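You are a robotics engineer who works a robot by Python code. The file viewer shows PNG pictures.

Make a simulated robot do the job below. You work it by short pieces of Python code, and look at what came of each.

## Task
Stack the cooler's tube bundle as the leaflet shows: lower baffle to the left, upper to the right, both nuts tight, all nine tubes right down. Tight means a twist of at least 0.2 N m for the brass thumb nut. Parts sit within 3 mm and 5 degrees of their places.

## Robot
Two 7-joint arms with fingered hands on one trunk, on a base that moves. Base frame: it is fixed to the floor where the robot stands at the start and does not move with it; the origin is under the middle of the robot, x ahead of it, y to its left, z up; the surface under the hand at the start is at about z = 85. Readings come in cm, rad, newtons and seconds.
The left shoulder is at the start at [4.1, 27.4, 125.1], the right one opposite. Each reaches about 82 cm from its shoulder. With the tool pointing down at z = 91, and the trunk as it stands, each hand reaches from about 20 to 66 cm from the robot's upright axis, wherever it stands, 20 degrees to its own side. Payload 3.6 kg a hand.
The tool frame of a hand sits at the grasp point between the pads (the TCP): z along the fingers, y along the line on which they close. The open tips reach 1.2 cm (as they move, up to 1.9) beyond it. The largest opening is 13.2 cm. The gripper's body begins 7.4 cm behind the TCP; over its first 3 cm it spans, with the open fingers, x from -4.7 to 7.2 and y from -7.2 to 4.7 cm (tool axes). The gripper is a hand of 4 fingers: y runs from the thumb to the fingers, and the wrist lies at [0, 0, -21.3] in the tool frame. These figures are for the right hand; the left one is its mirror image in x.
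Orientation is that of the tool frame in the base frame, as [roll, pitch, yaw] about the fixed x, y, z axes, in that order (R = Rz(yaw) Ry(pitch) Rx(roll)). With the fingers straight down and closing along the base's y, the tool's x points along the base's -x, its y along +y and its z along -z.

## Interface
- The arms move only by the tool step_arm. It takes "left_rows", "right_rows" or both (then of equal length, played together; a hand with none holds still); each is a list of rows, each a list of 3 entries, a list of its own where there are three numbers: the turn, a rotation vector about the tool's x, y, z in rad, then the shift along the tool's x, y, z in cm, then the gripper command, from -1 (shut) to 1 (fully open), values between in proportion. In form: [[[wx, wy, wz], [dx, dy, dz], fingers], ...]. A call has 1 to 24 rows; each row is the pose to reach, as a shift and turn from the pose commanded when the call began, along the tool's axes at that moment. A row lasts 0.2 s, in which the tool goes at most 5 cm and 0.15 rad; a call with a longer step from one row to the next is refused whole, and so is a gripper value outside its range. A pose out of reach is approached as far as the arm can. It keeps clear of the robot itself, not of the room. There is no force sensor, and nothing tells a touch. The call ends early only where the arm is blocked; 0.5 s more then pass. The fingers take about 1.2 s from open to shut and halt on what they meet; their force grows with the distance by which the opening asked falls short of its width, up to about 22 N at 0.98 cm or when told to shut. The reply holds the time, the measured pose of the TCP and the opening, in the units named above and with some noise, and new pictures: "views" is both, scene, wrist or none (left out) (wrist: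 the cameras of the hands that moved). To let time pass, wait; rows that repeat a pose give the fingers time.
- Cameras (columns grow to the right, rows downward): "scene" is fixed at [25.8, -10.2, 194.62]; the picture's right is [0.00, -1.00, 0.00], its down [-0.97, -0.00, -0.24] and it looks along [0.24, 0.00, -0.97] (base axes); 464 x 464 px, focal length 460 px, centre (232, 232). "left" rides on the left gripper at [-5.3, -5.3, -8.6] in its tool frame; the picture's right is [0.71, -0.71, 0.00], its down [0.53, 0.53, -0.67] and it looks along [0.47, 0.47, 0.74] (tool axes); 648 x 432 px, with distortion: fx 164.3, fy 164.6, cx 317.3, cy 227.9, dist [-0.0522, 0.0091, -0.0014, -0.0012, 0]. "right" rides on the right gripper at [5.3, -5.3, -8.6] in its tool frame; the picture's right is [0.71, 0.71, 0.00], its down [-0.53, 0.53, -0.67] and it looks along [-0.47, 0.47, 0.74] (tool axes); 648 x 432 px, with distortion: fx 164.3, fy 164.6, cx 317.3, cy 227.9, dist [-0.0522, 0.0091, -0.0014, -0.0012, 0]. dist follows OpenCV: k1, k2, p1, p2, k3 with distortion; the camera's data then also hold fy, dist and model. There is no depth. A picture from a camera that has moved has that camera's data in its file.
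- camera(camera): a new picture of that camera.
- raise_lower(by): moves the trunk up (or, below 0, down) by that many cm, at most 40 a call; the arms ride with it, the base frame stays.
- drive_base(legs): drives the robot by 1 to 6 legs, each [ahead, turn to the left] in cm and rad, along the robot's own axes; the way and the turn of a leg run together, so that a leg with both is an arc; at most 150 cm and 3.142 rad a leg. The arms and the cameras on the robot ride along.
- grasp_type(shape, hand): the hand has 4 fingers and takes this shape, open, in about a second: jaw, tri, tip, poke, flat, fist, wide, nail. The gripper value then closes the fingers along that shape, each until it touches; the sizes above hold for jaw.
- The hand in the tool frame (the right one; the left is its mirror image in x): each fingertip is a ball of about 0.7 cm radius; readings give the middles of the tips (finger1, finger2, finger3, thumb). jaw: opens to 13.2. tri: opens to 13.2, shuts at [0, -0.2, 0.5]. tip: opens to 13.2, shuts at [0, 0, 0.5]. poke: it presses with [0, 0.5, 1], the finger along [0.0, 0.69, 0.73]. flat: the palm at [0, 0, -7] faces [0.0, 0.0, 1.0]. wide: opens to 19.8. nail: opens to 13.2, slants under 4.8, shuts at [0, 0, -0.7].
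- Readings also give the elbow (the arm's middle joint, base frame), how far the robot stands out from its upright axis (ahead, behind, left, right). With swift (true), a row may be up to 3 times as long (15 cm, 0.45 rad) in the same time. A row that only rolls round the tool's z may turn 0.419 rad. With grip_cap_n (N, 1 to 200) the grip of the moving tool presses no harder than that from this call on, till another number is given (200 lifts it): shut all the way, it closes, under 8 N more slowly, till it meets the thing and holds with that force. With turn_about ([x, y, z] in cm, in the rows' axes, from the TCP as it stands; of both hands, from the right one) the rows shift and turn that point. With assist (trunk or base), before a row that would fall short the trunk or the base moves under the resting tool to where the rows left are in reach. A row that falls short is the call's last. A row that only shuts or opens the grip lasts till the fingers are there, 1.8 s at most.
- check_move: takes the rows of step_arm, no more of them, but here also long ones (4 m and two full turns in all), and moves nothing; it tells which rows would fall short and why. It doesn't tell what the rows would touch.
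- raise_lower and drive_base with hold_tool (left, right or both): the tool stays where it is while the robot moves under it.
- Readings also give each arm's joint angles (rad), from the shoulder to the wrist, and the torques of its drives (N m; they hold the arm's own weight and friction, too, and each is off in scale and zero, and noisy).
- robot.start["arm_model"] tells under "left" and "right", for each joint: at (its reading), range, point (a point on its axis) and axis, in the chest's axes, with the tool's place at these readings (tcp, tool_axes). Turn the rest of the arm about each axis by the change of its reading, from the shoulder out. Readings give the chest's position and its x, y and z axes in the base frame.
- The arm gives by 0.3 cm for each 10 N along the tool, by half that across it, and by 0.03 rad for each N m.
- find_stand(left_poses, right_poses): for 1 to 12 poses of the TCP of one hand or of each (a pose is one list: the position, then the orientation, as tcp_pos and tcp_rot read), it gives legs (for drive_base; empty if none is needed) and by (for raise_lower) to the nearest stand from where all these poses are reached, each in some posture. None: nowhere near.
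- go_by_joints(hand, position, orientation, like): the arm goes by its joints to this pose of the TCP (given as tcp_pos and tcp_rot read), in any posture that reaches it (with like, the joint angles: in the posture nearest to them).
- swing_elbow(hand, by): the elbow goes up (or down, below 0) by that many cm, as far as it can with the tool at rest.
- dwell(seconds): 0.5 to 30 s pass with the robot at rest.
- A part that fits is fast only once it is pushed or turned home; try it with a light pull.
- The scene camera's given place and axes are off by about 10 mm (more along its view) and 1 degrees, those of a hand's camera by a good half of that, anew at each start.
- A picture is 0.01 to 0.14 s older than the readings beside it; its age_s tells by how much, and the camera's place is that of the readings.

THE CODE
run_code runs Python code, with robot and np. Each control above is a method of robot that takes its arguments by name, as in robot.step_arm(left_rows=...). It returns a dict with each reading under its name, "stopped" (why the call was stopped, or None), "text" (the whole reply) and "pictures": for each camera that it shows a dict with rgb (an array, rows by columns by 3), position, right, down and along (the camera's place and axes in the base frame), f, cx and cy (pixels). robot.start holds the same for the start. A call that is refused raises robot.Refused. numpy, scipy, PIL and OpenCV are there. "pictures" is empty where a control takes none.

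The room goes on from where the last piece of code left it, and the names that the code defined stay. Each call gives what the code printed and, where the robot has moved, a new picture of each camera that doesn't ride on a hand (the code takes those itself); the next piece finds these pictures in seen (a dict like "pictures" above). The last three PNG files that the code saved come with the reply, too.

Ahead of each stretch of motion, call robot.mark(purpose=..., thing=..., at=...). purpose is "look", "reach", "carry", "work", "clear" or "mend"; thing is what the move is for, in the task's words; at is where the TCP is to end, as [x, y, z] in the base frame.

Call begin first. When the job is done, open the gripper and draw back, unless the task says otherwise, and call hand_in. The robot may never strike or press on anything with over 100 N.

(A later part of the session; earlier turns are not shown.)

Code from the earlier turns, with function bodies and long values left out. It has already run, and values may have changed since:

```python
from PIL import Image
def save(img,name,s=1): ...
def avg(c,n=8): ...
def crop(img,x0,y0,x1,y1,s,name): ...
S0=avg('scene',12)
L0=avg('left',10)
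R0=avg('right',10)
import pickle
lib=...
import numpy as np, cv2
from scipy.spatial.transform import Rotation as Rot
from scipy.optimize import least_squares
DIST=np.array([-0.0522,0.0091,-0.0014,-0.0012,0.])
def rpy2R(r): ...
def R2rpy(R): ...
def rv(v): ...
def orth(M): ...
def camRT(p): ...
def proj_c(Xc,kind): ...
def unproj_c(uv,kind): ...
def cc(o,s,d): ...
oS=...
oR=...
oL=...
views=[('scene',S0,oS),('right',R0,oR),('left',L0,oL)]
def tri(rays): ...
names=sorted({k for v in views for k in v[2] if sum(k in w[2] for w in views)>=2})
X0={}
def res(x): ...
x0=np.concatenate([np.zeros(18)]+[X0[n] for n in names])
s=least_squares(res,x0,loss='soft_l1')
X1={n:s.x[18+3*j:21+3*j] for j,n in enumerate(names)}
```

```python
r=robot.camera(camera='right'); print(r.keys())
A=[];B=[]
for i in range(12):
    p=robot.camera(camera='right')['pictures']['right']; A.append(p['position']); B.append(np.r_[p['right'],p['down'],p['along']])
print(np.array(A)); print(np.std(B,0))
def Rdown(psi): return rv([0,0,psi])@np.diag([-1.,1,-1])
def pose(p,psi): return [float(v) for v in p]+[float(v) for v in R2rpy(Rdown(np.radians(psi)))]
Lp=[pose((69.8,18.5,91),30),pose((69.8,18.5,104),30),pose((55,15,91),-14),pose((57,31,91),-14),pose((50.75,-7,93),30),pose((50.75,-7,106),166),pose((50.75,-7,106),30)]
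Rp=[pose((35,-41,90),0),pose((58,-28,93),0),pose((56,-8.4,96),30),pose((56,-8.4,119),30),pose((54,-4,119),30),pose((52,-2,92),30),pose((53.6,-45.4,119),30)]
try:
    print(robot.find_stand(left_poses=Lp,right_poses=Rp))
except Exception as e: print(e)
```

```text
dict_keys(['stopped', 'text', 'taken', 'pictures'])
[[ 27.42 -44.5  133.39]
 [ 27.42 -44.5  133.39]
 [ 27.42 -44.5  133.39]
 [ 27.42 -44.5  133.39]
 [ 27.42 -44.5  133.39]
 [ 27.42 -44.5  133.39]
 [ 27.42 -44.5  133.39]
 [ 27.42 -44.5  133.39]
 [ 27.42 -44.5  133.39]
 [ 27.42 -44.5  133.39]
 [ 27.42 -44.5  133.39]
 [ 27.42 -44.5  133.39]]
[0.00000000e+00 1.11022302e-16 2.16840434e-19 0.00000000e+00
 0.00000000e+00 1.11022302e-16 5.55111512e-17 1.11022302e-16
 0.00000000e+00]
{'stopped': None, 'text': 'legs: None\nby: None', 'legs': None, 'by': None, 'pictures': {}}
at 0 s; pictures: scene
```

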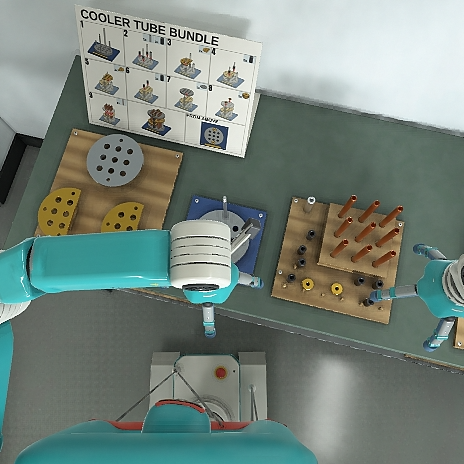

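```python
lib2='''
def Rdown(psi): return rv([0,0,psi])@np.diag([-1.,1,-1])
def fk_chest(h,q,full=False):
    m=AM[h]; R=np.eye(3); t=np.zeros(3); pts=[];axs=[]
    for i in range(7):
        p=R@m['point'][i]+t; a=R@m['axis'][i]
        pts.append(p);axs.append(a)
        Ri=rv(a*(q[i]-m['at'][i]))
        R=Ri@R; t=Ri@(t-p)+p
    P=R@m['tcp']+t; Rt=R@m['Rt']
    return (P,Rt,np.array(pts),np.array(axs)) if full else (P,Rt)
def ik(h,P,R,q0,chest,it=60,mid=0.0):
    cp,cR=chest; Pc=cR.T@(np.array(P)-cp); Rc=cR.T@R
    m=AM[h]; q=np.array(q0,float); lo,hi=m['range'][:,0]+0.05,m['range'][:,1]-0.05
    for k in range(it):
        p,Rt,pts,axs=fk_chest(h,q,True)
        e=np.r_[(Pc-p)/30,Rot.from_matrix(Rc@Rt.T).as_rotvec()]
        J=np.vstack([np.cross(axs,p-pts).T/30,axs.T])
        if np.linalg.norm(e)<1e-4 and mid==0: break
        Ji=J.T@np.linalg.inv(J@J.T+1e-3*np.eye(6))
        dq=Ji@e+ (np.eye(7)-Ji@J)@(mid*((lo+hi)/2-q)/(hi-lo)**2)*(k<it-10)
        dq*=min(1,0.3/max(1e-9,np.abs(dq).max()))
        q=np.clip(q+dq,lo,hi)
    p,Rt=fk_chest(h,q)
    return q,np.linalg.norm(Pc-p),np.linalg.norm(Rot.from_matrix(Rc@Rt.T).as_rotvec())
'''
AM={}
for h in('left','right'):
    m=robot.start['arm_model'][h]
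    AM[h]={k:np.array(m[k],float) for k in('at','range','point','axis','tcp')}
    AM[h]['axis']/=np.linalg.norm(AM[h]['axis'],axis=1,keepdims=True)
    AM[h]['Rt']=orth(np.array(m['tool_axes']).T)
open('lib2.py','w').write(lib2); exec(lib2)
chest0=(np.array(robot.start['chest position']),orth(np.array(robot.start['chest axes']).T))
for h in AM:
    p,R,pts,_=fk_chest(h,robot.start[h+'_joint angles'],True)
    print(h,chest0[1]@p+chest0[0],robot.start[h+'_tcp_pos'],np.linalg.norm(pts[3]-pts[1]),np.linalg.norm(pts[5]-pts[3]))
for nm,kw in [('L',dict(left_poses=Lp)),('R',dict(right_poses=Rp))]+[('L%d'%i,dict(left_poses=[p])) for i,p in enumerate(Lp)]+[('R%d'%i,dict(right_poses=[p])) for i,p in enumerate(Rp)]:
    print(nm,robot.find_stand(**kw)['text'].replace('\n',' '))
```

```text
left [ 34.70220293  -6.45565832 124.14807288] [34.82, -6.51, 123.84] 31.336218705327056 28.95108656415616
right [ 32.62252242 -39.34476707 124.9718183 ] [32.78, -39.21, 124.75] 31.340041224727393 28.948487236439313
L legs: [[22.5, 0.0]] by: 0.0
R legs: [[0.0, 0.524]] by: 0.0
L0 legs: [[22.5, 0.0]] by: 0.0
L1 legs: [[22.5, 0.0]] by: 0.0
L2 legs: [[7.5, 0.0]] by: 0.0
L3 legs: [[7.5, 0.0]] by: 0.0
L4 legs: [[15.0, 0.0]] by: 0.0
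L5 legs: [[0.0, -0.785], [10.61, 0.0], [0.0, 0.785]] by: 0.0
L6 legs: [[0.0, -0.785], [10.61, 0.0], [0.0, 0.785]] by: 0.0
R0 legs: [] by: 0.0
R1 legs: [[7.5, 0.0]] by: -10.0
R2 legs: [[0.0, 0.785], [10.61, 0.0], [0.0, -0.785]] by: 0.0
R3 legs: [[7.5, 0.0], [0.0, 0.262]] by: 0.0
R4 legs: [[0.0, 0.785], [10.61, 0.0], [0.0, -0.785]] by: 10.0
R5 legs: [[0.0, 0.785], [10.61, 0.0], [0.0, -0.785]] by: 0.0
R6 legs: [[0.0, -0.785], [10.61, 0.0], [0.0, 0.785]] by: 0.0
at 0 s; pictures: scene
```

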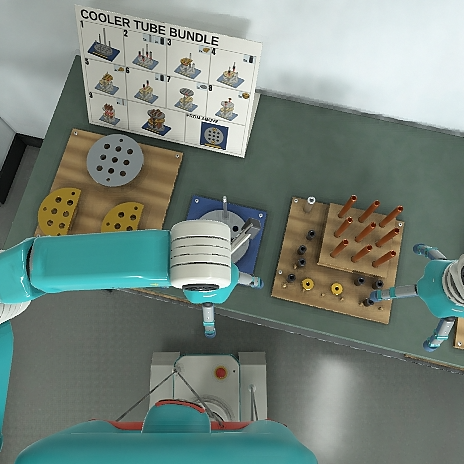

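```python
def chest_at(d,th,dz=0):
    if abs(th)<1e-6: x,y=d,0
    else: x,y=d*np.sin(th)/th, d*(1-np.cos(th))/th
    Rz=rv([0,0,th]); return (Rz@chest0[0]+[x,y,dz],Rz@chest0[1])
LP=[((69.8,18.5,91),121),((69.8,18.5,105),121),((52,15,91),166),((57,31,91),166),((51.4,-4.4,92),166),((51.4,-4.4,105),166),((50,-9.7,105),-14),((50,-9.7,96),-14),((50.75,-7,100),121)]
RP=[((35,-41,90),-14),((41,-23.5,90),-14),((58,-28,93),-60),((56,-8.4,96),30),((56,-8.4,108),30),((54.4,-4.9,119),-14),((52,-2,92),-60),((45.7,-5.8,96),-60),((53.6,-45.4,119),-14),((44,-43,119),-14),((47,-9,119),-14)]
for d,th,dz in [(12,-0.12,0),(14,-0.12,0),(14,0,0),(16,-0.1,0),(12,-0.24,0)]:
    ch=chest_at(d,th,dz); print(d,th,dz)
    for h,PP in(('left',LP),('right',RP)):
        out=[]
        for P,psi in PP:
            q0=np.array([1.2,1.0,-0.8,1.2,-0.9,1.5,0.5]) if h=='left' else np.array([1.2,1.0,0.8,1.2,0.9,1.5,0.5])
            best=None
            for q00 in (AM[h]['at'],q0):
                q,e,er=ik(h,P,Rdown(np.radians(psi)),q00,ch,it=60,mid=2.0)
                mg=np.min(np.minimum(q-AM[h]['range'][:,0],AM[h]['range'][:,1]-q))
                if best is None or e+30*er<best[0]-0.05: best=(e+30*er,q,mg)
            out.append('%.1f/e%.2f/m%.2f'%(best[0],best[1][3],best[2]))
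        print('  ',h,' '.join(out))
```

```text
12 -0.12 0
   left 0.0/e1.23/m0.79 0.0/e1.32/m0.55 0.0/e2.04/m0.23 0.0/e1.90/m0.62 0.5/e1.62/m0.05 0.0/e1.69/m0.12 0.0/e1.54/m0.71 0.0/e1.51/m0.67 0.0/e1.61/m0.79
   right 0.9/e2.34/m0.05 25.8/e2.24/m0.05 11.0/e1.59/m0.05 18.9/e1.49/m0.05 43.8/e1.70/m0.05 22.4/e1.46/m0.05 17.5/e1.46/m0.05 39.5/e1.89/m0.05 0.0/e1.55/m0.34 0.0/e1.98/m0.05 31.6/e1.80/m0.05
14 -0.12 0
   left 0.0/e1.36/m0.79 0.0/e1.44/m0.55 0.0/e2.11/m0.17 0.0/e1.98/m0.54 2.8/e1.69/m0.05 0.0/e1.76/m0.06 0.0/e1.61/m0.73 0.0/e1.58/m0.67 0.0/e1.69/m0.78
   right 0.6/e2.31/m0.05 26.3/e2.30/m0.05 15.0/e1.69/m0.05 23.0/e1.59/m0.05 41.9/e1.76/m0.05 26.0/e1.58/m0.05 17.7/e1.54/m0.05 40.7/e1.95/m0.05 0.0/e1.65/m0.31 0.0/e1.94/m0.07 30.1/e1.85/m0.05
14 0 0
   left 0.0/e1.13/m0.80 0.0/e1.22/m0.59 0.0/e1.97/m0.23 0.0/e1.85/m0.66 0.0/e1.52/m0.10 0.0/e1.59/m0.20 0.0/e1.44/m0.59 0.0/e1.41/m0.51 0.0/e1.52/m0.62
   right 0.7/e2.46/m0.05 19.6/e2.35/m0.05 15.5/e1.86/m0.05 31.8/e1.79/m0.05 32.9/e1.79/m0.05 19.4/e1.70/m0.05 18.3/e1.70/m0.05 42.9/e2.07/m0.05 0.0/e1.63/m0.05 0.0/e2.07/m0.36 22.2/e1.92/m0.05
16 -0.1 0
   left 0.0/e1.44/m0.79 0.0/e1.52/m0.55 0.0/e2.16/m0.12 0.0/e2.04/m0.48 4.5/e1.73/m0.05 0.3/e1.80/m0.05 0.0/e1.65/m0.73 0.0/e1.62/m0.64 0.0/e1.73/m0.73
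   right 1.8/e2.46/m0.05 24.3/e2.35/m0.05 19.2/e1.82/m0.05 29.3/e1.72/m0.05 38.8/e1.82/m0.05 28.3/e1.70/m0.05 17.4/e1.64/m0.05 43.8/e2.00/m0.05 0.0/e1.75/m0.28 0.0/e2.03/m0.17 27.5/e1.92/m0.05
12 -0.24 0
   left 0.0/e1.43/m0.76 0.0/e1.51/m0.50 0.0/e2.17/m0.18 0.0/e2.01/m0.50 4.0/e1.78/m0.05 0.9/e1.85/m0.05 0.0/e1.71/m0.70 0.0/e1.68/m0.82 0.0/e1.78/m0.71
   right 22.8/e2.17/m0.05 22.6/e2.10/m0.05 8.5/e1.39/m0.05 19.3/e1.30/m0.05 52.2/e1.70/m0.05 26.3/e1.32/m0.05 23.1/e1.32/m0.05 62.7/e2.16/m0.05 0.0/e1.40/m0.25 0.1/e1.87/m0.05 39.2/e1.76/m0.05
at 0 s; pictures: none, as the robot has not moved
```

```python
def ik_path(h,P,psi,q0,psi0,ch,mid=2.0):
    p0,R0_=fk_chest(h,q0); p0=ch[1]@p0+ch[0]; q=np.array(q0)
    for s_ in np.linspace(0,1,9)[1:]:
        q,e,er=ik(h,p0+(np.array(P)-p0)*s_,Rdown(np.radians(psi0+(psi-psi0)*s_)),q,ch,it=18 if s_<1 else 40,mid=mid)
    return q,e,er
RP=[((35,-41,90),211),((41,-23.5,90),211),((58,-28,93),211),((56,-8.4,96),211),((56,-8.4,108),211),((54.4,-4.9,119),121),((52,-2,92),211),((45.7,-5.8,96),211),((53.6,-45.4,119),121),((44,-43,119),121),((47,-9,119),121)]
for d,th,dz in [(10,-0.12,0),(12,-0.12,0),(12,0,0),(10,-0.24,0),(12,-0.12,5)]:
    ch=chest_at(d,th,dz); print(d,th,dz)
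    for h,PP in(('left',LP),('right',RP)):
        out=[]
        for P,psi in PP:
            q,e,er=ik_path(h,P,psi,AM[h]['at'],0,ch)
            mm=np.minimum(q-AM[h]['range'][:,0],AM[h]['range'][:,1]-q)
            out.append('%.1f/e%.2f/m%d:%.2f'%(e+30*er,q[3],mm.argmin()+1,mm.min()))
        print('  ',h,' '.join(out))
```

```text
10 -0.12 0
   left 0.0/e1.10/m6:0.79 0.0/e1.19/m6:0.55 0.0/e1.96/m7:0.28 0.0/e1.81/m4:0.70 0.0/e1.54/m7:0.11 0.0/e1.61/m7:0.19 0.0/e1.46/m6:0.69 0.0/e1.43/m2:0.66 0.0/e1.54/m2:0.78
   right 3.3/e2.18/m2:0.05 27.7/e2.14/m2:0.05 37.5/e1.55/m2:0.05 52.0/e1.74/m2:0.05 45.3/e1.64/m2:0.05 45.9/e1.54/m2:0.05 60.0/e1.89/m2:0.05 47.2/e2.03/m2:0.05 7.9/e1.25/m2:0.05 0.0/e1.77/m2:0.05 32.9/e1.74/m2:0.05
12 -0.12 0
   left 0.0/e1.23/m6:0.79 0.0/e1.32/m6:0.55 0.0/e2.04/m7:0.22 0.0/e1.90/m4:0.62 0.5/e1.62/m7:0.05 0.0/e1.69/m7:0.13 0.0/e1.54/m6:0.71 0.0/e1.51/m2:0.67 0.0/e1.61/m2:0.78
   right 1.2/e2.24/m2:0.05 26.7/e2.21/m2:0.05 34.8/e1.61/m2:0.05 50.2/e1.79/m2:0.05 43.4/e1.70/m2:0.05 43.9/e1.59/m2:0.05 58.8/e1.94/m2:0.05 46.3/e2.08/m2:0.05 5.0/e1.36/m2:0.05 0.0/e1.85/m2:0.10 31.2/e1.80/m2:0.05
12 0 0
   left 0.0/e0.98/m6:0.78 0.0/e1.08/m6:0.57 0.0/e1.89/m7:0.29 0.0/e1.77/m6:0.71 0.0/e1.45/m7:0.18 0.0/e1.52/m7:0.26 0.0/e1.36/m2:0.58 0.0/e1.33/m2:0.50 0.0/e1.44/m2:0.62
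   right 0.0/e2.43/m4:0.08 20.1/e2.29/m2:0.05 25.1/e1.67/m2:0.05 41.7/e1.81/m2:0.05 34.2/e1.72/m2:0.05 35.5/e1.62/m2:0.05 51.2/e1.95/m2:0.05 38.9/e2.11/m2:0.05 0.0/e1.53/m2:0.06 0.0/e1.98/m2:0.36 23.2/e1.85/m2:0.05
10 -0.24 0
   left 0.0/e1.32/m6:0.77 0.0/e1.40/m6:0.51 0.0/e2.10/m7:0.23 0.0/e1.93/m4:0.58 2.0/e1.71/m7:0.05 0.0/e1.78/m7:0.06 0.0/e1.64/m6:0.68 0.0/e1.61/m6:0.81 0.0/e1.71/m7:0.79
   right 11.9/e2.07/m2:0.05 34.8/e2.08/m2:0.05 46.8/e1.52/m2:0.05 60.1/e1.75/m2:0.05 53.8/e1.64/m2:0.05 53.7/e1.54/m2:0.05 67.3/e1.91/m2:0.05 54.4/e2.02/m2:0.05 19.4/e1.12/m2:0.05 4.3/e1.61/m2:0.05 40.6/e1.71/m2:0.05
12 -0.12 5
   left 0.0/e1.14/m6:0.87 0.0/e1.32/m6:0.64 0.0/e1.96/m7:0.25 0.0/e1.82/m4:0.69 0.4/e1.55/m7:0.05 0.0/e1.68/m7:0.08 0.0/e1.54/m2:0.71 0.0/e1.46/m2:0.62 0.0/e1.58/m2:0.74
   right 15.0/e2.17/m2:0.05 34.7/e2.19/m2:0.05 40.9/e1.62/m2:0.05 54.6/e1.82/m2:0.05 45.6/e1.74/m2:0.05 44.7/e1.67/m2:0.05 63.7/e1.97/m2:0.05 51.2/e2.11/m2:0.05 4.5/e1.44/m2:0.05 0.0/e1.93/m2:0.10 32.3/e1.88/m2:0.05
at 0 s; pictures: none, as the robot has not moved
```

```python
qm=np.array(AM['left']['at']); p,R=fk_chest('right',qm); print(p,R.round(2))
psi_m=np.degrees(np.arctan2(-R[1,0],-R[0,0])); print(psi_m)
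for d,th,dz in [(10,-0.12,0),(12,-0.12,0),(12,-0.24,0)]:
    ch=chest_at(d,th,dz); print(d,th,dz)
    for P,psi in RP:
        q,e,er=ik_path('right',P,psi,qm,psi_m%360,ch)
        mm=np.minimum(q-AM['right']['range'][:,0],AM['right']['range'][:,1]-q)
        pts=fk_chest('right',q,True)[2]
        print('   ',P,psi,'%.1f m%d:%.2f'%(e+30*er,mm.argmin()+1,mm.min()),q.round(2),(ch[1]@pts[3]+ch[0]).round(0))
```

```text
[34.46468482  6.44309305  2.20056206] [[ 1.   -0.    0.01]
 [-0.   -1.   -0.  ]
 [ 0.01  0.   -1.  ]]
179.99788657763406
10 -0.12 0
    (35, -41, 90) 211 0.0 m4:0.22 [ 0.62  1.5  -1.02  2.29 -1.88  1.25 -1.25] [ 15. -60. 121.]
    (41, -23.5, 90) 211 0.0 m4:0.34 [ 1.26  0.95 -1.56  2.17 -1.86  1.27 -0.71] [ 34. -50. 121.]
    (58, -28, 93) 211 0.0 m6:0.76 [ 1.41  0.82 -1.55  1.48 -1.53  1.25 -1.3 ] [ 37. -46. 123.]
    (56, -8.4, 96) 211 0.0 m6:0.76 [ 1.64  0.41 -1.63  1.38 -1.41  1.24 -0.97] [ 42. -32. 126.]
    (56, -8.4, 108) 211 0.0 m6:0.58 [ 1.81  0.49 -1.51  1.4  -1.27  1.43 -1.  ] [ 41. -33. 132.]
    (54.4, -4.9, 119) 121 0.0 m6:0.44 [ 2.03  0.45 -1.47  1.26 -1.07  1.57  0.55] [ 39. -29. 139.]
    (52, -2, 92) 211 0.0 m2:0.63 [ 1.63  0.23 -1.68  1.36 -1.45  1.17 -0.81] [ 42. -27. 124.]
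    (45.7, -5.8, 96) 211 0.0 m4:0.73 [ 1.69  0.43 -1.65  1.78 -1.5   1.19 -0.58] [ 42. -32. 128.]
    (53.6, -45.4, 119) 121 0.0 m6:0.15 [ 1.52  1.28 -1.09  1.46 -1.38  1.86 -0.12] [ 27. -54. 132.]
    (44, -43, 119) 121 0.0 m6:0.11 [ 1.28  1.48 -0.77  1.89 -1.27  1.9   0.13] [ 21. -58. 130.]
    (47, -9, 119) 121 0.0 m6:0.48 [ 2.01  0.68 -1.4   1.71 -1.07  1.53  0.77] [ 37. -36. 140.]
12 -0.12 0
    (35, -41, 90) 211 0.0 m4:0.16 [ 0.55  1.54 -0.98  2.35 -1.91  1.24 -1.22] [ 16. -60. 122.]
    (41, -23.5, 90) 211 0.0 m4:0.27 [ 1.24  0.96 -1.55  2.24 -1.9   1.29 -0.65] [ 35. -50. 120.]
    (58, -28, 93) 211 0.0 m6:0.76 [ 1.39  0.87 -1.54  1.59 -1.57  1.25 -1.24] [ 38. -47. 123.]
    (56, -8.4, 96) 211 0.0 m6:0.78 [ 1.64  0.43 -1.63  1.48 -1.43  1.23 -0.9 ] [ 44. -33. 126.]
    (56, -8.4, 108) 211 0.0 m6:0.59 [ 1.81  0.52 -1.5   1.5  -1.27  1.42 -0.93] [ 43. -34. 133.]
    (54.4, -4.9, 119) 121 0.0 m6:0.46 [ 2.04  0.48 -1.47  1.36 -1.06  1.55  0.61] [ 40. -30. 140.]
    (52, -2, 92) 211 0.0 m2:0.65 [ 1.64  0.25 -1.69  1.45 -1.47  1.16 -0.73] [ 44. -27. 125.]
    (45.7, -5.8, 96) 211 0.0 m4:0.66 [ 1.69  0.44 -1.65  1.85 -1.52  1.18 -0.51] [ 44. -33. 128.]
    (53.6, -45.4, 119) 121 0.0 m6:0.14 [ 1.47  1.33 -1.02  1.55 -1.37  1.87 -0.07] [ 28. -55. 131.]
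    (44, -43, 119) 121 0.0 m6:0.10 [ 1.22  1.52 -0.7   1.97 -1.23  1.9   0.16] [ 22. -58. 130.]
    (47, -9, 119) 121 0.0 m6:0.49 [ 2.02  0.7  -1.38  1.78 -1.06  1.52  0.83] [ 39. -37. 140.]
12 -0.24 0
    (35, -41, 90) 211 0.0 m4:0.25 [ 0.82  1.37 -1.18  2.26 -1.89  1.3  -1.25] [ 15. -60. 120.]
    (41, -23.5, 90) 211 0.0 m4:0.40 [ 1.37  0.8  -1.63  2.11 -1.83  1.23 -0.72] [ 33. -49. 122.]
    (58, -28, 93) 211 0.0 m6:0.77 [ 1.48  0.66 -1.6   1.4  -1.5   1.24 -1.34] [ 36. -45. 124.]
    (56, -8.4, 96) 211 0.0 m2:0.64 [ 1.69  0.24 -1.63  1.28 -1.38  1.24 -1.03] [ 41. -31. 126.]
    (56, -8.4, 108) 211 0.0 m6:0.59 [ 1.86  0.33 -1.51  1.3  -1.23  1.42 -1.06] [ 39. -32. 133.]
    (54.4, -4.9, 119) 121 0.0 m6:0.45 [ 2.09  0.3  -1.47  1.16 -1.04  1.56  0.48] [ 37. -28. 139.]
    (52, -2, 92) 211 0.0 m2:0.47 [ 1.68  0.07 -1.68  1.27 -1.41  1.18 -0.87] [ 41. -26. 124.]
    (45.7, -5.8, 96) 211 0.0 m2:0.69 [ 1.75  0.29 -1.66  1.71 -1.46  1.17 -0.63] [ 40. -32. 128.]
    (53.6, -45.4, 119) 121 0.0 m6:0.21 [ 1.64  1.14 -1.22  1.4  -1.34  1.8  -0.13] [ 27. -54. 133.]
    (44, -43, 119) 121 0.0 m6:0.14 [ 1.45  1.34 -0.93  1.86 -1.27  1.87  0.13] [ 21. -58. 131.]
    (47, -9, 119) 121 0.0 m6:0.52 [ 2.08  0.55 -1.42  1.63 -1.03  1.49  0.7 ] [ 35. -36. 141.]
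at 0 s; pictures: none, as the robot has not moved
```

```python
lib3='''
ST={}
LOG=[]
def upd(r):
    for k,v in r.items():
        if k not in('pictures','text'): ST[k]=v
    LOG.append({k:v for k,v in r.items() if k not in('pictures','text')})
    return r
def tcp(h): return np.array(ST[h+'_tcp_pos'],float), rpy2R(ST[h+'_tcp_rot'])
def show(h):
    p,R=tcp(h); 
    print(h,'tcp',p.round(2),'work',toW(p).round(2),'psi %.1f'%np.degrees(np.arctan2(-R[1,0],-R[0,0])),'zaxis',R[:,2].round(4),'w',ST[h+'_gripper_width'],'q',ST[h+'_joint angles'],'t',ST['time'],'stopped',ST['stopped'])
V={}
def snap(name,c,n=4):
    p=avg(c,n); p['kind']=c; del p['f32']
    if c!='scene':
        p['tcp']=tcp(c); p['tips']=np.array(ST[c+'_fingertips'])
    V[name]=p
    return p
def toW(p): return RW.T@(np.array(p,float)-CW)
def fromW(w): return RW@np.array(w,float)+CW
'''
open('lib3.py','w').write(lib3); exec(lib3)
YAW=np.radians(-14.2); RW=rv([0,0,YAW]); CW=np.array([50.75,-7.05,0])
upd({k:v for k,v in robot.start.items() if k!='arm_model'})
for nm,p,c in(('S0',S0,'scene'),('R0',R0,'right'),('L0',L0,'left')):
    p['kind']=c; V[nm]=p
    if c!='scene': p['tcp']=tcp(c); p['tips']=np.array(ST[c+'_fingertips'])
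robot.mark(purpose='reach',thing='spacers (drive up to the bench)',at=[36.7,-45.0,124.7])
r=upd(robot.drive_base(legs=[[11,-0.17]])); print(r['text'])
snap('L1','left');snap('R1','right')
save(V['L1']['rgb'],'a.png',2);save(V['R1']['rgb'],'b.png',2)
```

```text
time: 1.8
left_tcp_pos: [44.29, -12.67, 123.97]
left_tcp_rot: [3.141, 0.002, 2.973]
left_gripper_width: 13.19
left_shape: jaw
left_fingertips: [[-7.25, 0.0, 0.42], [0.0, 7.33, 0.47], [7.32, 0.03, 0.48], [0.08, -7.32, 0.52]]
left_joint angles: [2.018, 0.33, -1.112, 1.381, -1.171, 1.777, -0.009]
left_joint torques: [12.02, 5.55, 5.68, -2.57, -0.17, 0.0, -0.08]
left_elbow: [46.05, 15.5, 138.37]
right_tcp_pos: [36.79, -44.7, 124.7]
right_tcp_rot: [3.142, 0.0, 2.976]
right_gripper_width: 13.2
right_shape: jaw
right_fingertips: [[7.24, 0.06, 0.5], [0.0, 7.24, 0.53], [-7.23, 0.01, 0.52], [-0.01, -7.23, 0.48]]
right_joint angles: [0.03, 2.47, 0.18, 1.881, -0.66, 1.457, 1.911]
right_joint torques: [4.86, 6.15, 3.22, -3.73, -0.06, -0.16, 0.07]
right_elbow: [7.72, -47.89, 146.92]
trunk travel left (down, up): [-50.0, 17.6]
robot x, y, heading: [10.94, -0.31, -0.172]
stands out: [42.8, 25.3, 34.5, 54.7]
chest position: [11.45, -0.55, 122.3]
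chest axes: [[0.986, -0.1663, -0.0098], [0.1663, 0.9861, 0.0001], [0.0097, -0.0018, 1.0]]
at 2 s; pictures: scene, a.png, b.png
```

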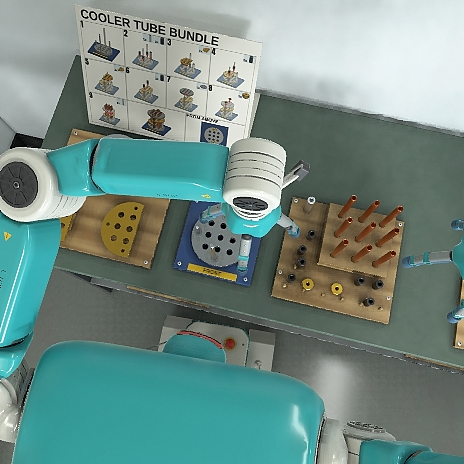

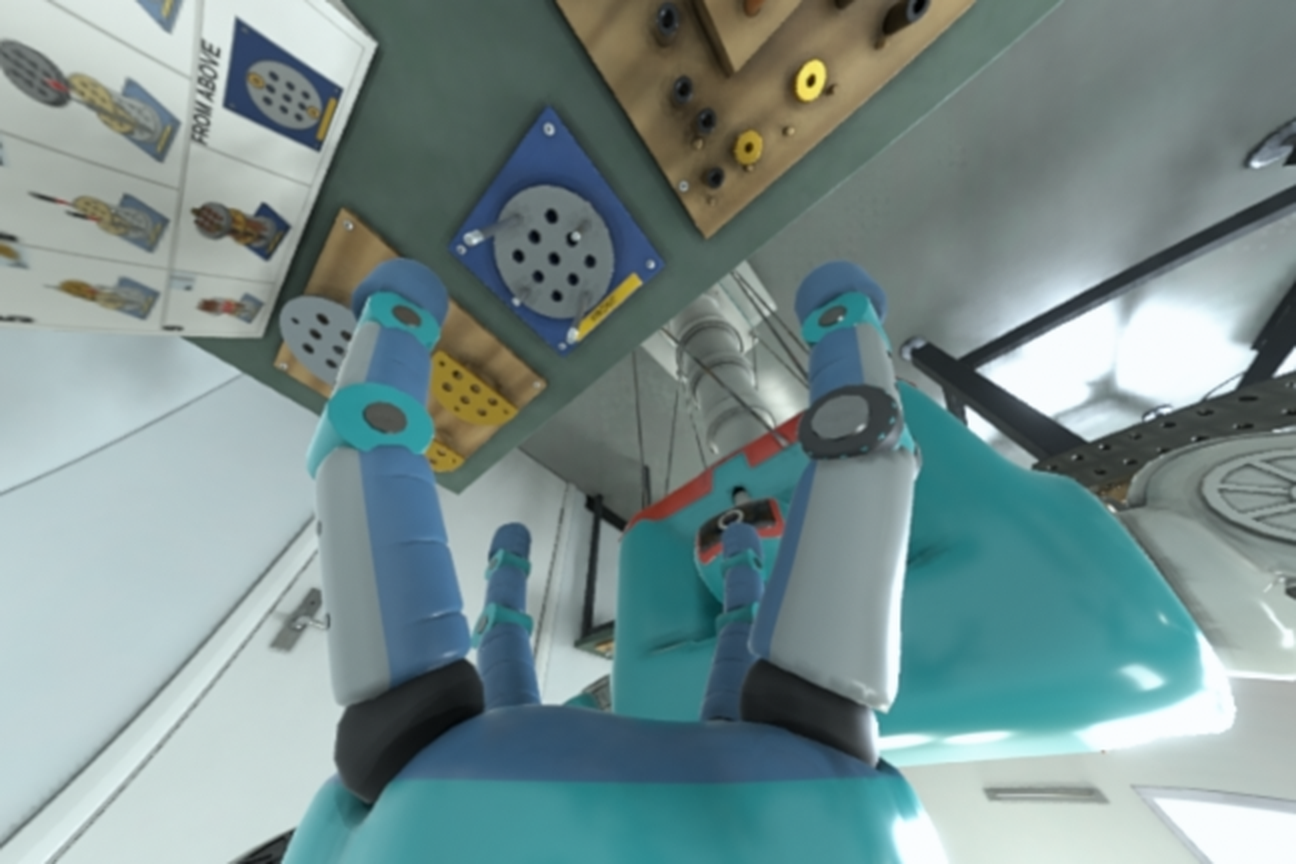

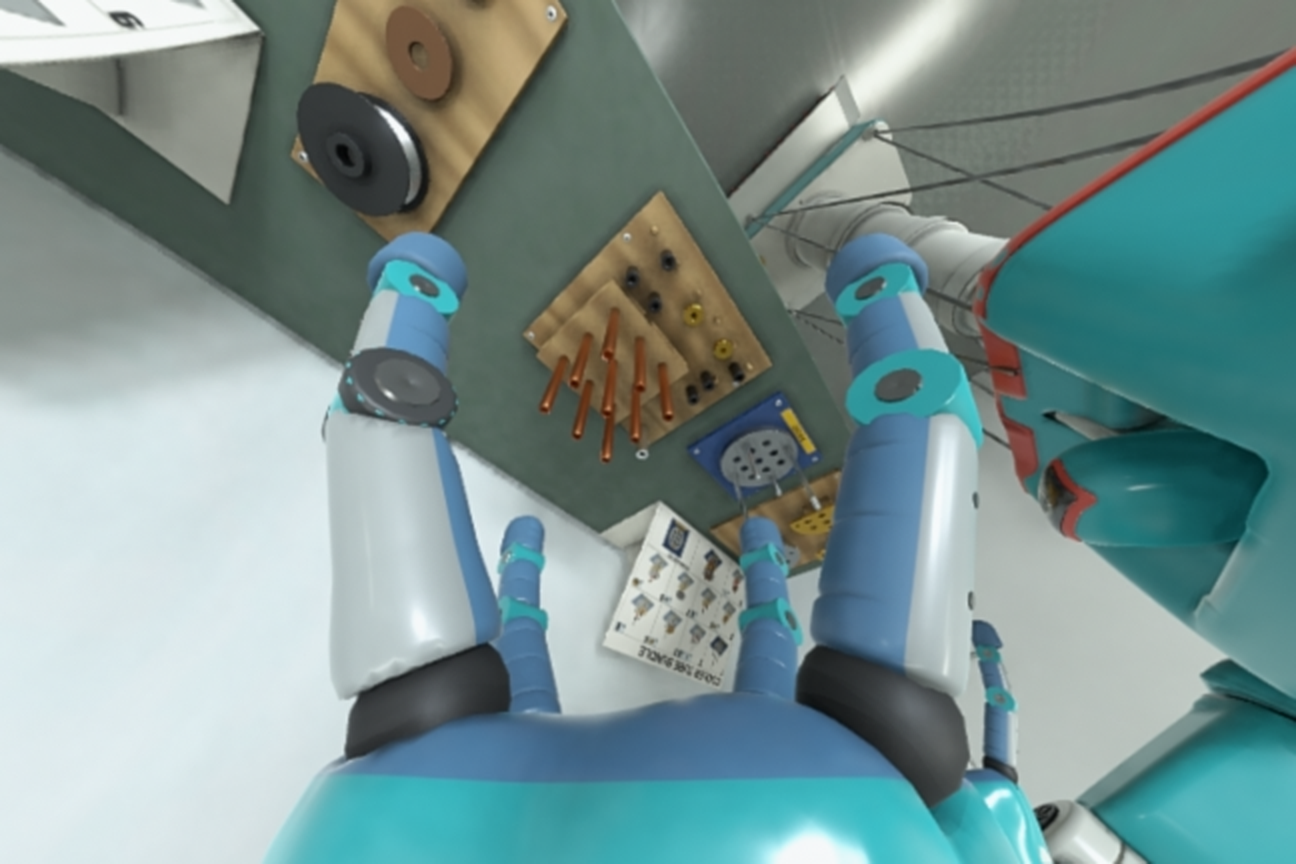

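```python
lib4='''
def psiA(h,alpha): # tool yaw (rad) for a camera direction alpha (deg, work frame)
    return np.radians(alpha+(135 if h=='right' else 45))+YAW
def RA(h,alpha): return Rdown(psiA(h,alpha))
def gcmd(w,wmax=13.2): return float(np.clip(2*w/wmax-1,-1,1))
GR={'left':1.0,'right':1.0}
def rows_from(poses,p0,R0):
    out=[]
    for p,R,g in poses:
        out.append([[float(x) for x in Rot.from_matrix(R0.T@R).as_rotvec()],[float(x) for x in R0.T@(p-p0)],float(g)])
    return out
def path(p0,R0,g0,wps,vmax=4.0,wmax=0.135,rnd=3.0,n=None,ease=True,yawturn=None):
    # wps: list of (pos,R,grip); corners rounded; rotation blends along the legs
    P=[np.array(p0,float)]+[np.array(w[0],float) for w in wps]; Rs=[R0]+[w[1] for w in wps]; G=[g0]+[w[2] for w in wps]
    dense=[];rot=[];gg=[]
    for i in range(len(wps)):
        dv=Rot.from_matrix(Rs[i+1]@Rs[i].T).as_rotvec()
        T=max(np.linalg.norm(P[i+1]-P[i])/vmax,np.linalg.norm(dv)/wmax,abs(G[i+1]-G[i])/0.33,0.3)
        if len(wps[i])>3: T=max(T,wps[i][3])
        m=max(2,int(round(T*20)))
        for s in np.linspace(0,1,m+1)[1:]:
            dense.append(P[i]+(P[i+1]-P[i])*s); rot.append(Rot.from_matrix(rv(dv*s)@Rs[i]).as_quat()); gg.append(G[i]+(G[i+1]-G[i])*s)
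    q0=Rot.from_matrix(R0).as_quat(); Q=[q0]
    for q in rot: Q.append(q if q@Q[-1]>0 else -q)
    D=np.c_[np.array([P[0]]+dense),np.array(Q),np.array([g0]+gg)]
    k=int(round(rnd*10))  # moving average over rnd/2 rows: rounds corners and eases the ends
    if k>1:
        Dp=np.vstack([np.repeat(D[:1],k-1,0),D,np.repeat(D[-1:],k-1,0)])
        D=np.stack([np.convolve(Dp[:,j],np.ones(k)/k,'valid') for j in range(D.shape[1])],1)
    N=n or int(np.ceil((len(D)-1)/20))
    out=[]
    for s in np.linspace(0,len(D)-1,N+1)[1:]:
        d=np.array([np.interp(s,np.arange(len(D)),D[:,j]) for j in range(D.shape[1])])
        out.append((d[:3],Rot.from_quat(d[3:7]).as_matrix(),np.clip(d[7],-1,1)))
    return out
CMD={}
def ref(h,use_cmd): return CMD[h] if (use_cmd and h in CMD) else tcp(h)
def run(plans,use_cmd=True,check=False,**kw):
    n=max(len(v) for v in plans.values()); r=None
    for h in plans: plans[h]=list(plans[h])+[plans[h][-1]]*(n-len(plans[h]))
    base={h:ref(h,use_cmd) for h in plans}
    for i in range(0,n,24):
        a={h+'_rows':rows_from(plans[h][i:i+24],*base[h]) for h in plans}
        if check: print(robot.check_move(**a)['text']); return
        r=upd(robot.step_arm(**a,**kw))
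        for h in plans:
            e=plans[h][i:i+24][-1]; base[h]=(e[0],e[1]); CMD[h]=base[h]; GR[h]=e[2]
        if r['stopped']:
            print('STOPPED',r['stopped']); print(r['text'])
            for h in plans: CMD.pop(h,None)
            break
    for h in plans:
        show(h)
        if h in CMD:
            p,R=tcp(h); print('   meas-cmd',(RW.T@(p-CMD[h][0])).round(3),(RW.T@Rot.from_matrix(R@CMD[h][1].T).as_rotvec()).round(4))
    return r
def plan(h,wps,use_cmd=True,**kw):
    p0,R0=ref(h,use_cmd); return path(p0,R0,GR[h],wps,**kw)
def go(h,wps,use_cmd=True,check=False,pk={},**kw):
    pl=plan(h,wps,use_cmd,**pk)
    return run({h:pl},use_cmd,check,**kw)
'''
open('lib4.py','w').write(lib4); exec(lib4)
snap('S1','scene',8)
wp=[(np.array([49.5,2.0,113.0]),RA('left',45),1.0)]
go('left',wp,check=True)
robot.mark(purpose='reach',thing='lower baffle',at=[52.9,16.8,104.0])
go('left',wp)
snap('L2','left'); save(V['L2']['rgb'],'a.png',2)
```

```text
every row is in reach
left fingertips at the last pose, as now bent (base frame): [[51.3, 9.2, 112.6], [42.4, 3.9, 112.6], [47.7, -5.0, 112.6], [56.6, 0.3, 112.6]]
left tcp [ 49.57   2.04 113.02] work [ -3.37   8.52 113.02] psi 75.8 zaxis [-0.0023 -0.0025 -1.    ] w 13.19 q [1.82, 0.808, -1.361, 1.918, -1.223, 1.497, 1.393] t 5.5 stopped None
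   meas-cmd [0.058 0.056 0.02 ] [-0.003   0.0016 -0.0004]
at 6 s; pictures: scene, a.png
```

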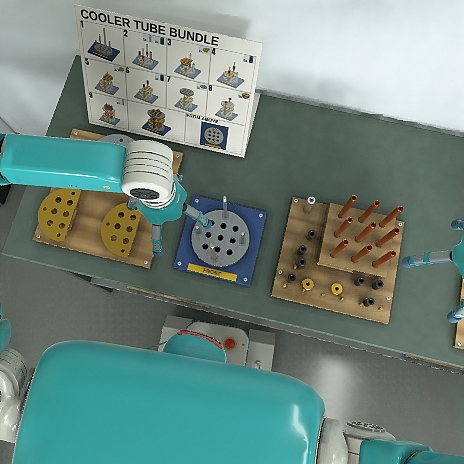

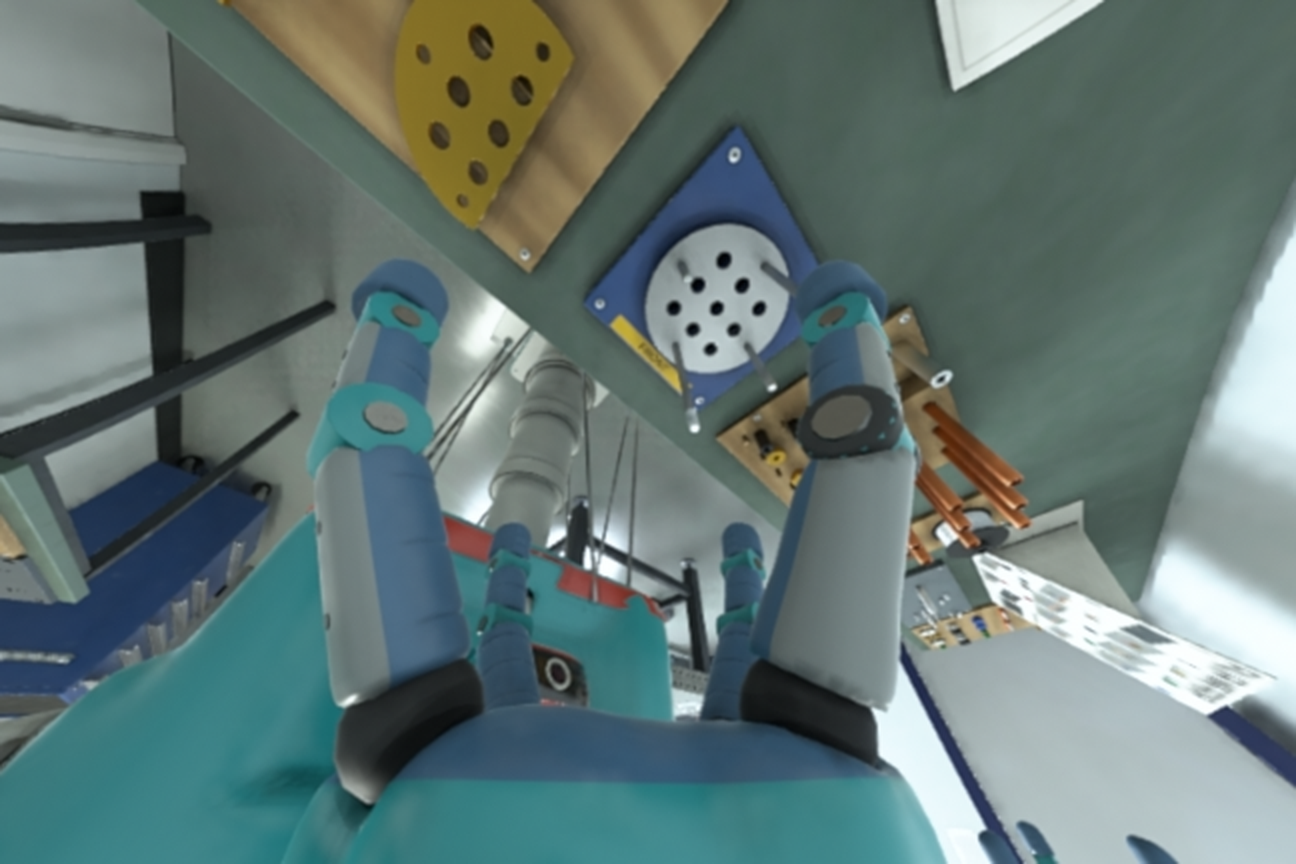

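```python
pL=fromW([0,19,108.5])
robot.mark(purpose='reach',thing='lower baffle (wait beside it)',at=pL.round(1).tolist())
go('left',[(pL,RA('left',0),1.0)])
snap('L3','left')
chest=(np.array(ST['chest position']),orth(np.array(ST['chest axes']).T))
pR=fromW([-5.5,-18.4,108.0])
q,e,er=ik_path('right',pR,np.degrees(psiA('right',90)),qm,170,chest); print(q.round(2),e,er)
robot.mark(purpose='reach',thing='black spacer',at=pR.round(1).tolist())
try:
    r=upd(robot.go_by_joints(hand='right',position=pR.tolist(),orientation=R2rpy(RA('right',90)).tolist(),like=q.tolist()))
    print(r['text']); CMD['right']=(pR,RA('right',90))
except robot.Refused as e: print('refused',e)
snap('R2','right'); snap('L3b','left')
save(V['L3b']['rgb'],'a.png',2); save(V['R2']['rgb'],'b.png',2)
```

```text
left tcp [ 55.31  11.38 108.52] work [-1.0000e-01  1.8990e+01  1.0852e+02] psi 30.8 zaxis [-0.0021 -0.0043 -1.    ] w 13.19 q [1.611, 1.04, -1.353, 1.944, -1.356, 1.501, 0.363] t 7.6 stopped None
   meas-cmd [-0.1   -0.015  0.02 ] [-0.0047  0.001   0.    ]
[ 1.51  1.06 -1.2   2.26 -1.38  1.55 -0.75] 1.6280579355608324e-14 5.869661720255097e-16
time: 11.8
left_tcp_pos: [55.32, 11.38, 108.56]
left_tcp_rot: [-3.141, -0.004, -2.603]
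left_gripper_width: 13.19
left_shape: jaw
left_fingertips: [[-7.25, 0.0, 0.42], [0.0, 7.33, 0.47], [7.32, 0.03, 0.48], [0.08, -7.32, 0.52]]
left_joint angles: [1.613, 1.04, -1.353, 1.944, -1.356, 1.501, 0.365]
left_joint torques: [13.19, 3.36, 6.42, -1.97, -0.1, 0.06, -0.11]
left_elbow: [47.59, 39.63, 131.24]
right_tcp_pos: [40.78, -23.51, 107.95]
right_tcp_rot: [-3.14, 0.0, 0.535]
right_gripper_width: 13.2
right_shape: jaw
right_fingertips: [[7.24, 0.06, 0.5], [0.0, 7.24, 0.53], [-7.23, 0.01, 0.52], [-0.01, -7.23, 0.48]]
right_joint angles: [1.485, 1.052, -1.168, 2.26, -1.391, 1.574, -0.747]
right_joint torques: [10.53, 3.81, 4.91, -0.79, 0.03, -0.12, 0.03]
right_elbow: [31.83, -51.12, 128.56]
trunk travel left (down, up): [-50.0, 17.6]
robot x, y, heading: [10.94, -0.31, -0.172]
stands out: [52.3, 26.0, 51.8, 52.6]
chest position: [11.31, -0.53, 122.23]
chest axes: [[0.986, -0.1663, -0.0108], [0.1663, 0.9861, 0.0], [0.0107, -0.0018, 0.9999]]
at 12 s; pictures: scene, a.png, b.png
```

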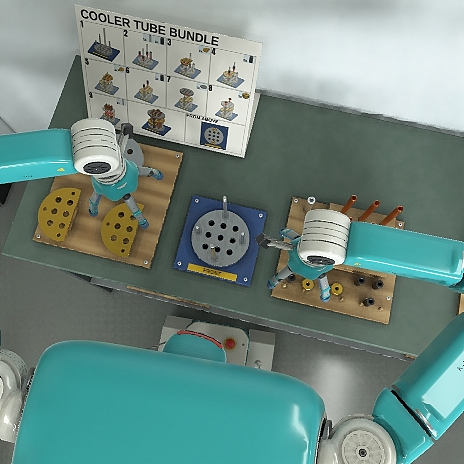

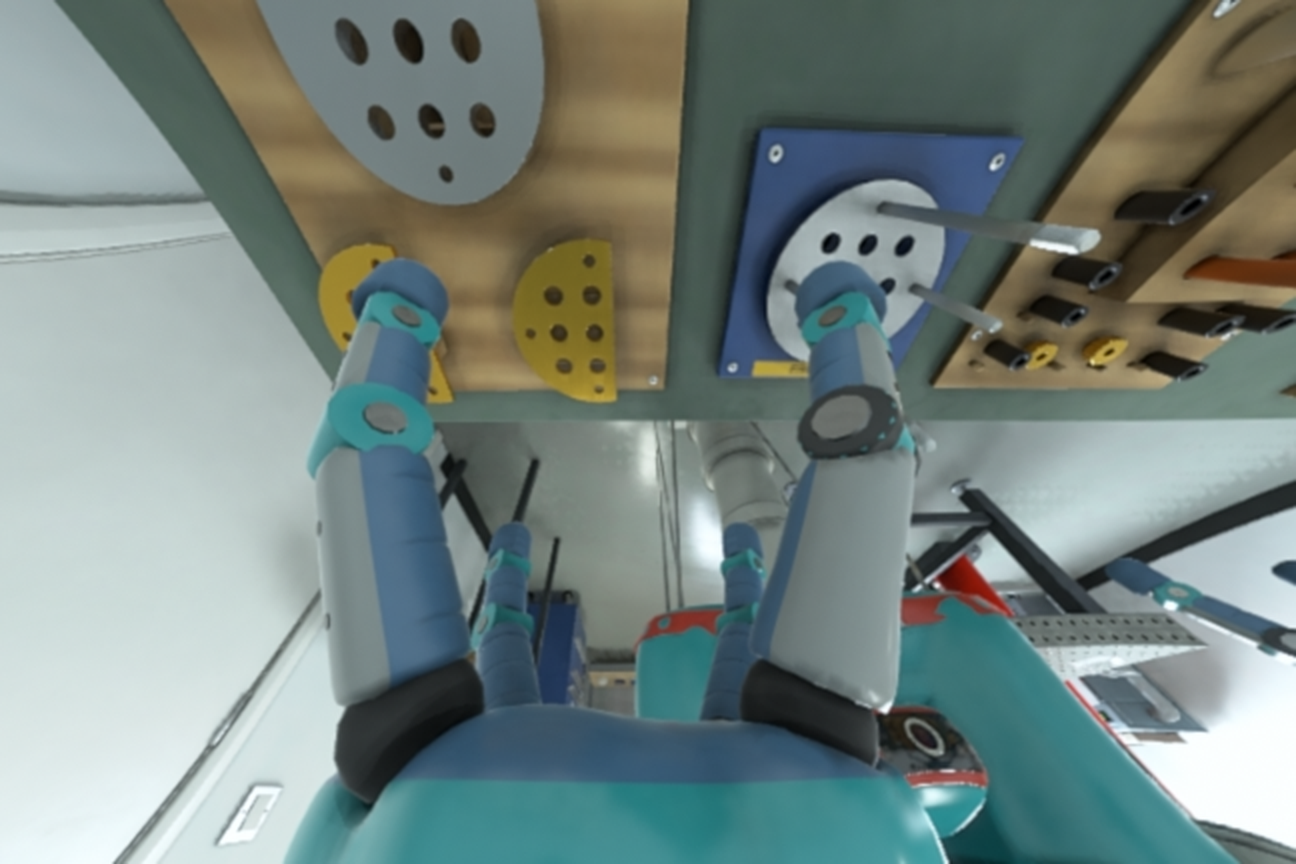

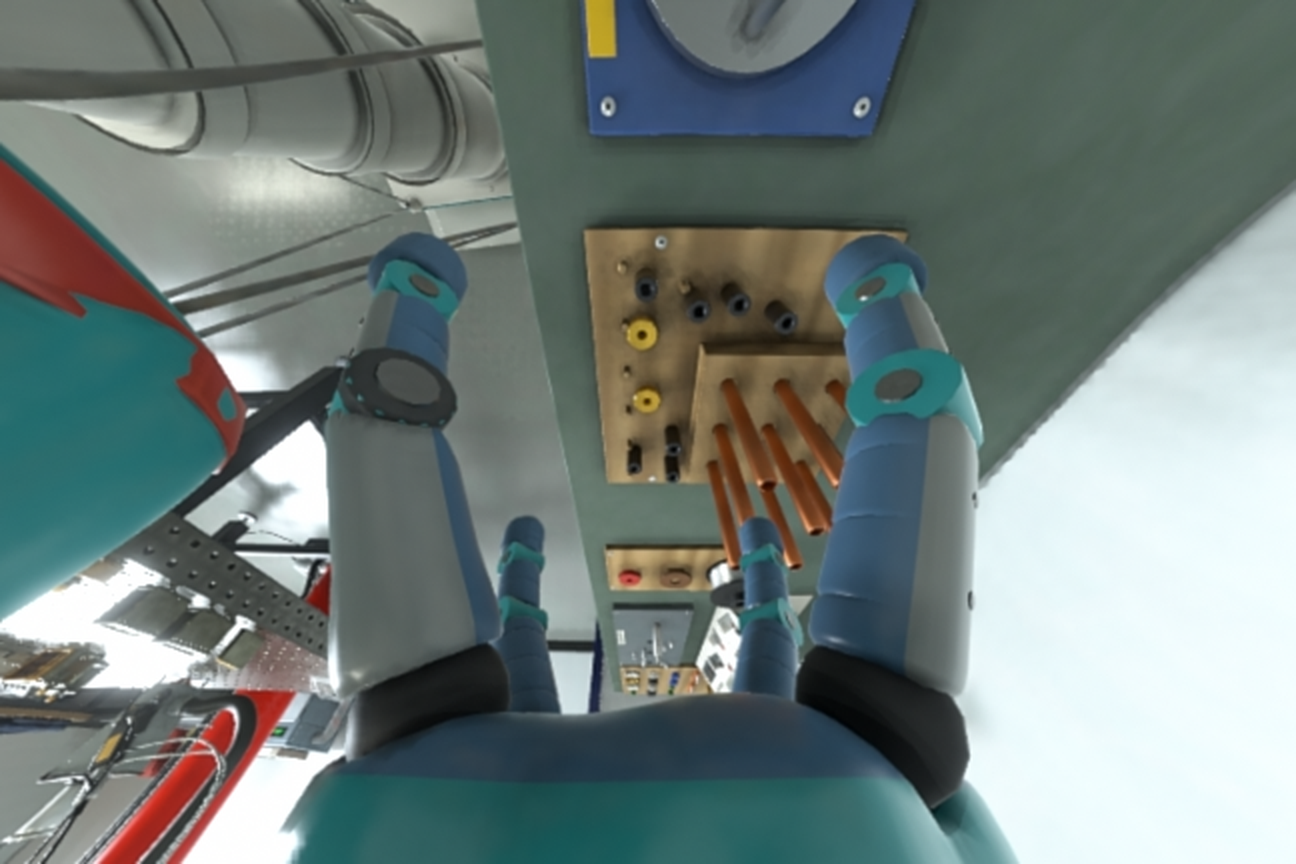

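```python
snap('S2','scene',8)
for n,p in V.items():
    if p['kind']!='scene':
        R,t=camRT(p); P,Rt=p['tcp']; print(n,(Rt.T@(t-P)).round(2),(Rt.T@R).round(3).T.tolist())
lib5='''
from scipy.ndimage import map_coordinates, gaussian_filter1d
def cam(n):
    p=V[n]; R,t=camRT(p); c=CAL[p['kind']]; d=DV.get(n,np.zeros(6))
    R2=R@rv(c[:3]); t2=t+R@c[3:6]
    if p['kind']!='scene':
        P=p['tcp'][0]; Rd=rv(d[:3]); R2=Rd@R2; t2=P+Rd@(t2-P)+d[3:]
    return R2,t2
def proj(n,X):
    R,t=cam(n); return proj_c((np.atleast_2d(X)-t)@R,V[n]['kind'])
def ray(n,uv):
    R,t=cam(n); return t,unproj_c(uv,V[n]['kind'])@R.T
def onz(n,uv,z):
    t,d=ray(n,uv); return t+d*((z-t[2])/d[:,2])[:,None]
def samp(n,uv,ch=None):
    im=V[n]['rgb'].astype(np.float32)
    if ch is None: ch=(1/3,1/3,1/3)
    g=im@np.array(ch,np.float32)
    return map_coordinates(g,[uv[:,1]-0.5,uv[:,0]-0.5],order=3,mode='nearest')
def circ(n,X,r,pol,ch=None,span=0.55,fixr=False,it=3,angs=None,ax=None):
    # pol +1: brighter outside. Fits a circle in the plane through X; returns centre, radius, rms, contrast
    X=np.array(X,float); a=np.linspace(0,2*np.pi,36,endpoint=False) if angs is None else np.radians(angs)+YAW
    e1,e2=(np.array([1.,0,0]),np.array([0,1.,0])) if ax is None else ax
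    D=np.cos(a)[:,None]*e1+np.sin(a)[:,None]*e2; rr0=r
    for k in range(it):
        w=span*rr0 if span<1 and rr0<2 else 0.4
        rs=np.linspace(max(0.02,r-w),r+w,41)
        uv=proj(n,(X+D[:,None,:]*rs[None,:,None]).reshape(-1,3))
        I=samp(n,uv,ch).reshape(len(a),-1); G=pol*np.gradient(gaussian_filter1d(I,1.0,axis=1),axis=1)
        j=np.clip(G.argmax(1),1,39); ii=np.arange(len(a)); g0,g1,g2=G[ii,j-1],G[ii,j],G[ii,j+1]
        off=np.clip(0.5*(g0-g2)/(g0-2*g1+g2-1e-9),-1,1); re=rs[0]+(j+off)*(rs[1]-rs[0])
        pts=np.c_[np.cos(a),np.sin(a)]*re[:,None]; wt=np.sqrt(np.clip(g1/np.median(np.abs(g1)+1e-6),0.0,1))
        f=lambda x:(np.linalg.norm(pts-x[:2],axis=1)-(rr0 if fixr else x[2]))*wt
        s=least_squares(f,[0,0,r],loss='cauchy',f_scale=0.04)
        X=X+s.x[0]*e1+s.x[1]*e2; r=rr0 if fixr else float(np.clip(s.x[2],0.6*rr0,1.5*rr0))
    return X,r,float(np.sqrt(np.mean(s.fun**2))),float(np.median(g1)*10)
def rect(n,cw,z,half,s=40):
    hu,hv=half if hasattr(half,'__len__') else (half,half)
    u=cw[0]+hu-(np.arange(int(2*hu*s))+0.5)/s; v=cw[1]+hv-(np.arange(int(2*hv*s))+0.5)/s
    U,W=np.meshgrid(u,v,indexing='ij'); P=np.c_[U.ravel(),W.ravel(),np.full(U.size,z)]@RW.T+CW
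    uv=proj(n,P).astype(np.float32)-0.5
    return cv2.remap(V[n]['rgb'],uv[:,0].reshape(U.shape),uv[:,1].reshape(U.shape),cv2.INTER_CUBIC)
def overlay(n,box,s,pts=None,lines=None,name=None,gamma=1.0):
    x0,y0,x1,y1=[int(b) for b in box]; x0=max(x0,0);y0=max(y0,0)
    c=cv2.resize(V[n]['rgb'][y0:y1,x0:x1],None,fx=s,fy=s,interpolation=cv2.INTER_CUBIC)
    if gamma!=1: c=(255*(c/255.)**gamma).astype(np.uint8)
    for k,X in (pts or {}).items():
        u=(proj(n,X)[0]-[x0,y0])*s
        if np.all(np.abs(u)<5000):
            cv2.drawMarker(c,(int(u[0]),int(u[1])),(255,0,0),cv2.MARKER_CROSS,8,1); cv2.putText(c,k,(int(u[0])+5,int(u[1])-4),0,0.4,(255,255,0),1)
    for L in (lines or []):
        u=(proj(n,L)-[x0,y0])*s
        cv2.polylines(c,[np.round((u-0.5)*16).astype(np.int32)],False,(255,0,255),1,cv2.LINE_AA,4)
    if name: Image.fromarray(c).save(name)
    return c
def ring(X,r,R=np.eye(3),n=49):
    a=np.linspace(0,2*np.pi,n); return np.array(X)+(np.c_[np.cos(a),np.sin(a),0*a]*r)@R.T
'''
open('lib5.py','w').write(lib5); exec(lib5)
CAL={'scene':s.x[0:6].copy(),'right':s.x[6:12].copy(),'left':s.x[12:18].copy()}; DV={}
X=dict(X1)
for a_,u_ in zip('bmf',(3,0,-3)):
    for b_,v_ in zip('lmr',(3,0,-3)):
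        X.setdefault('h_'+a_+b_,fromW([u_,v_,88.73]))
overlay('L3b',(100,0,648,230),2.5,X,name='a.png'); overlay('R2',(270,0,480,300),4,X,name='b.png'); overlay('L2',(180,0,540,280),3.5,X,name='c.png')
```

```text
R0 [ 5.36 -5.29 -8.64] [[0.706, 0.708, -0.001], [-0.528, 0.524, -0.668], [-0.473, 0.472, 0.744]]
L0 [-5.37 -5.24 -8.59] [[0.707, -0.707, -0.002], [0.524, 0.526, -0.67], [0.474, 0.473, 0.743]]
L1 [-5.28 -5.18 -8.66] [[0.705, -0.71, -0.001], [0.526, 0.524, -0.67], [0.476, 0.471, 0.743]]
R1 [ 5.36 -5.1  -8.83] [[0.706, 0.708, -0.001], [-0.528, 0.526, -0.667], [-0.472, 0.472, 0.745]]
L2 [-5.35 -5.26 -8.66] [[0.709, -0.706, -0.001], [0.524, 0.528, -0.668], [0.472, 0.473, 0.744]]
L3 [-5.38 -5.32 -8.62] [[0.707, -0.707, 0.002], [0.527, 0.526, -0.668], [0.471, 0.473, 0.744]]
R2 [ 5.43 -5.36 -8.69] [[0.708, 0.706, -0.0], [-0.525, 0.526, -0.669], [-0.472, 0.474, 0.743]]
L3b [-5.37 -5.32 -8.62] [[0.707, -0.707, 0.001], [0.527, 0.527, -0.667], [0.471, 0.472, 0.745]]
at 12 s; pictures: a.png, b.png, c.png
```

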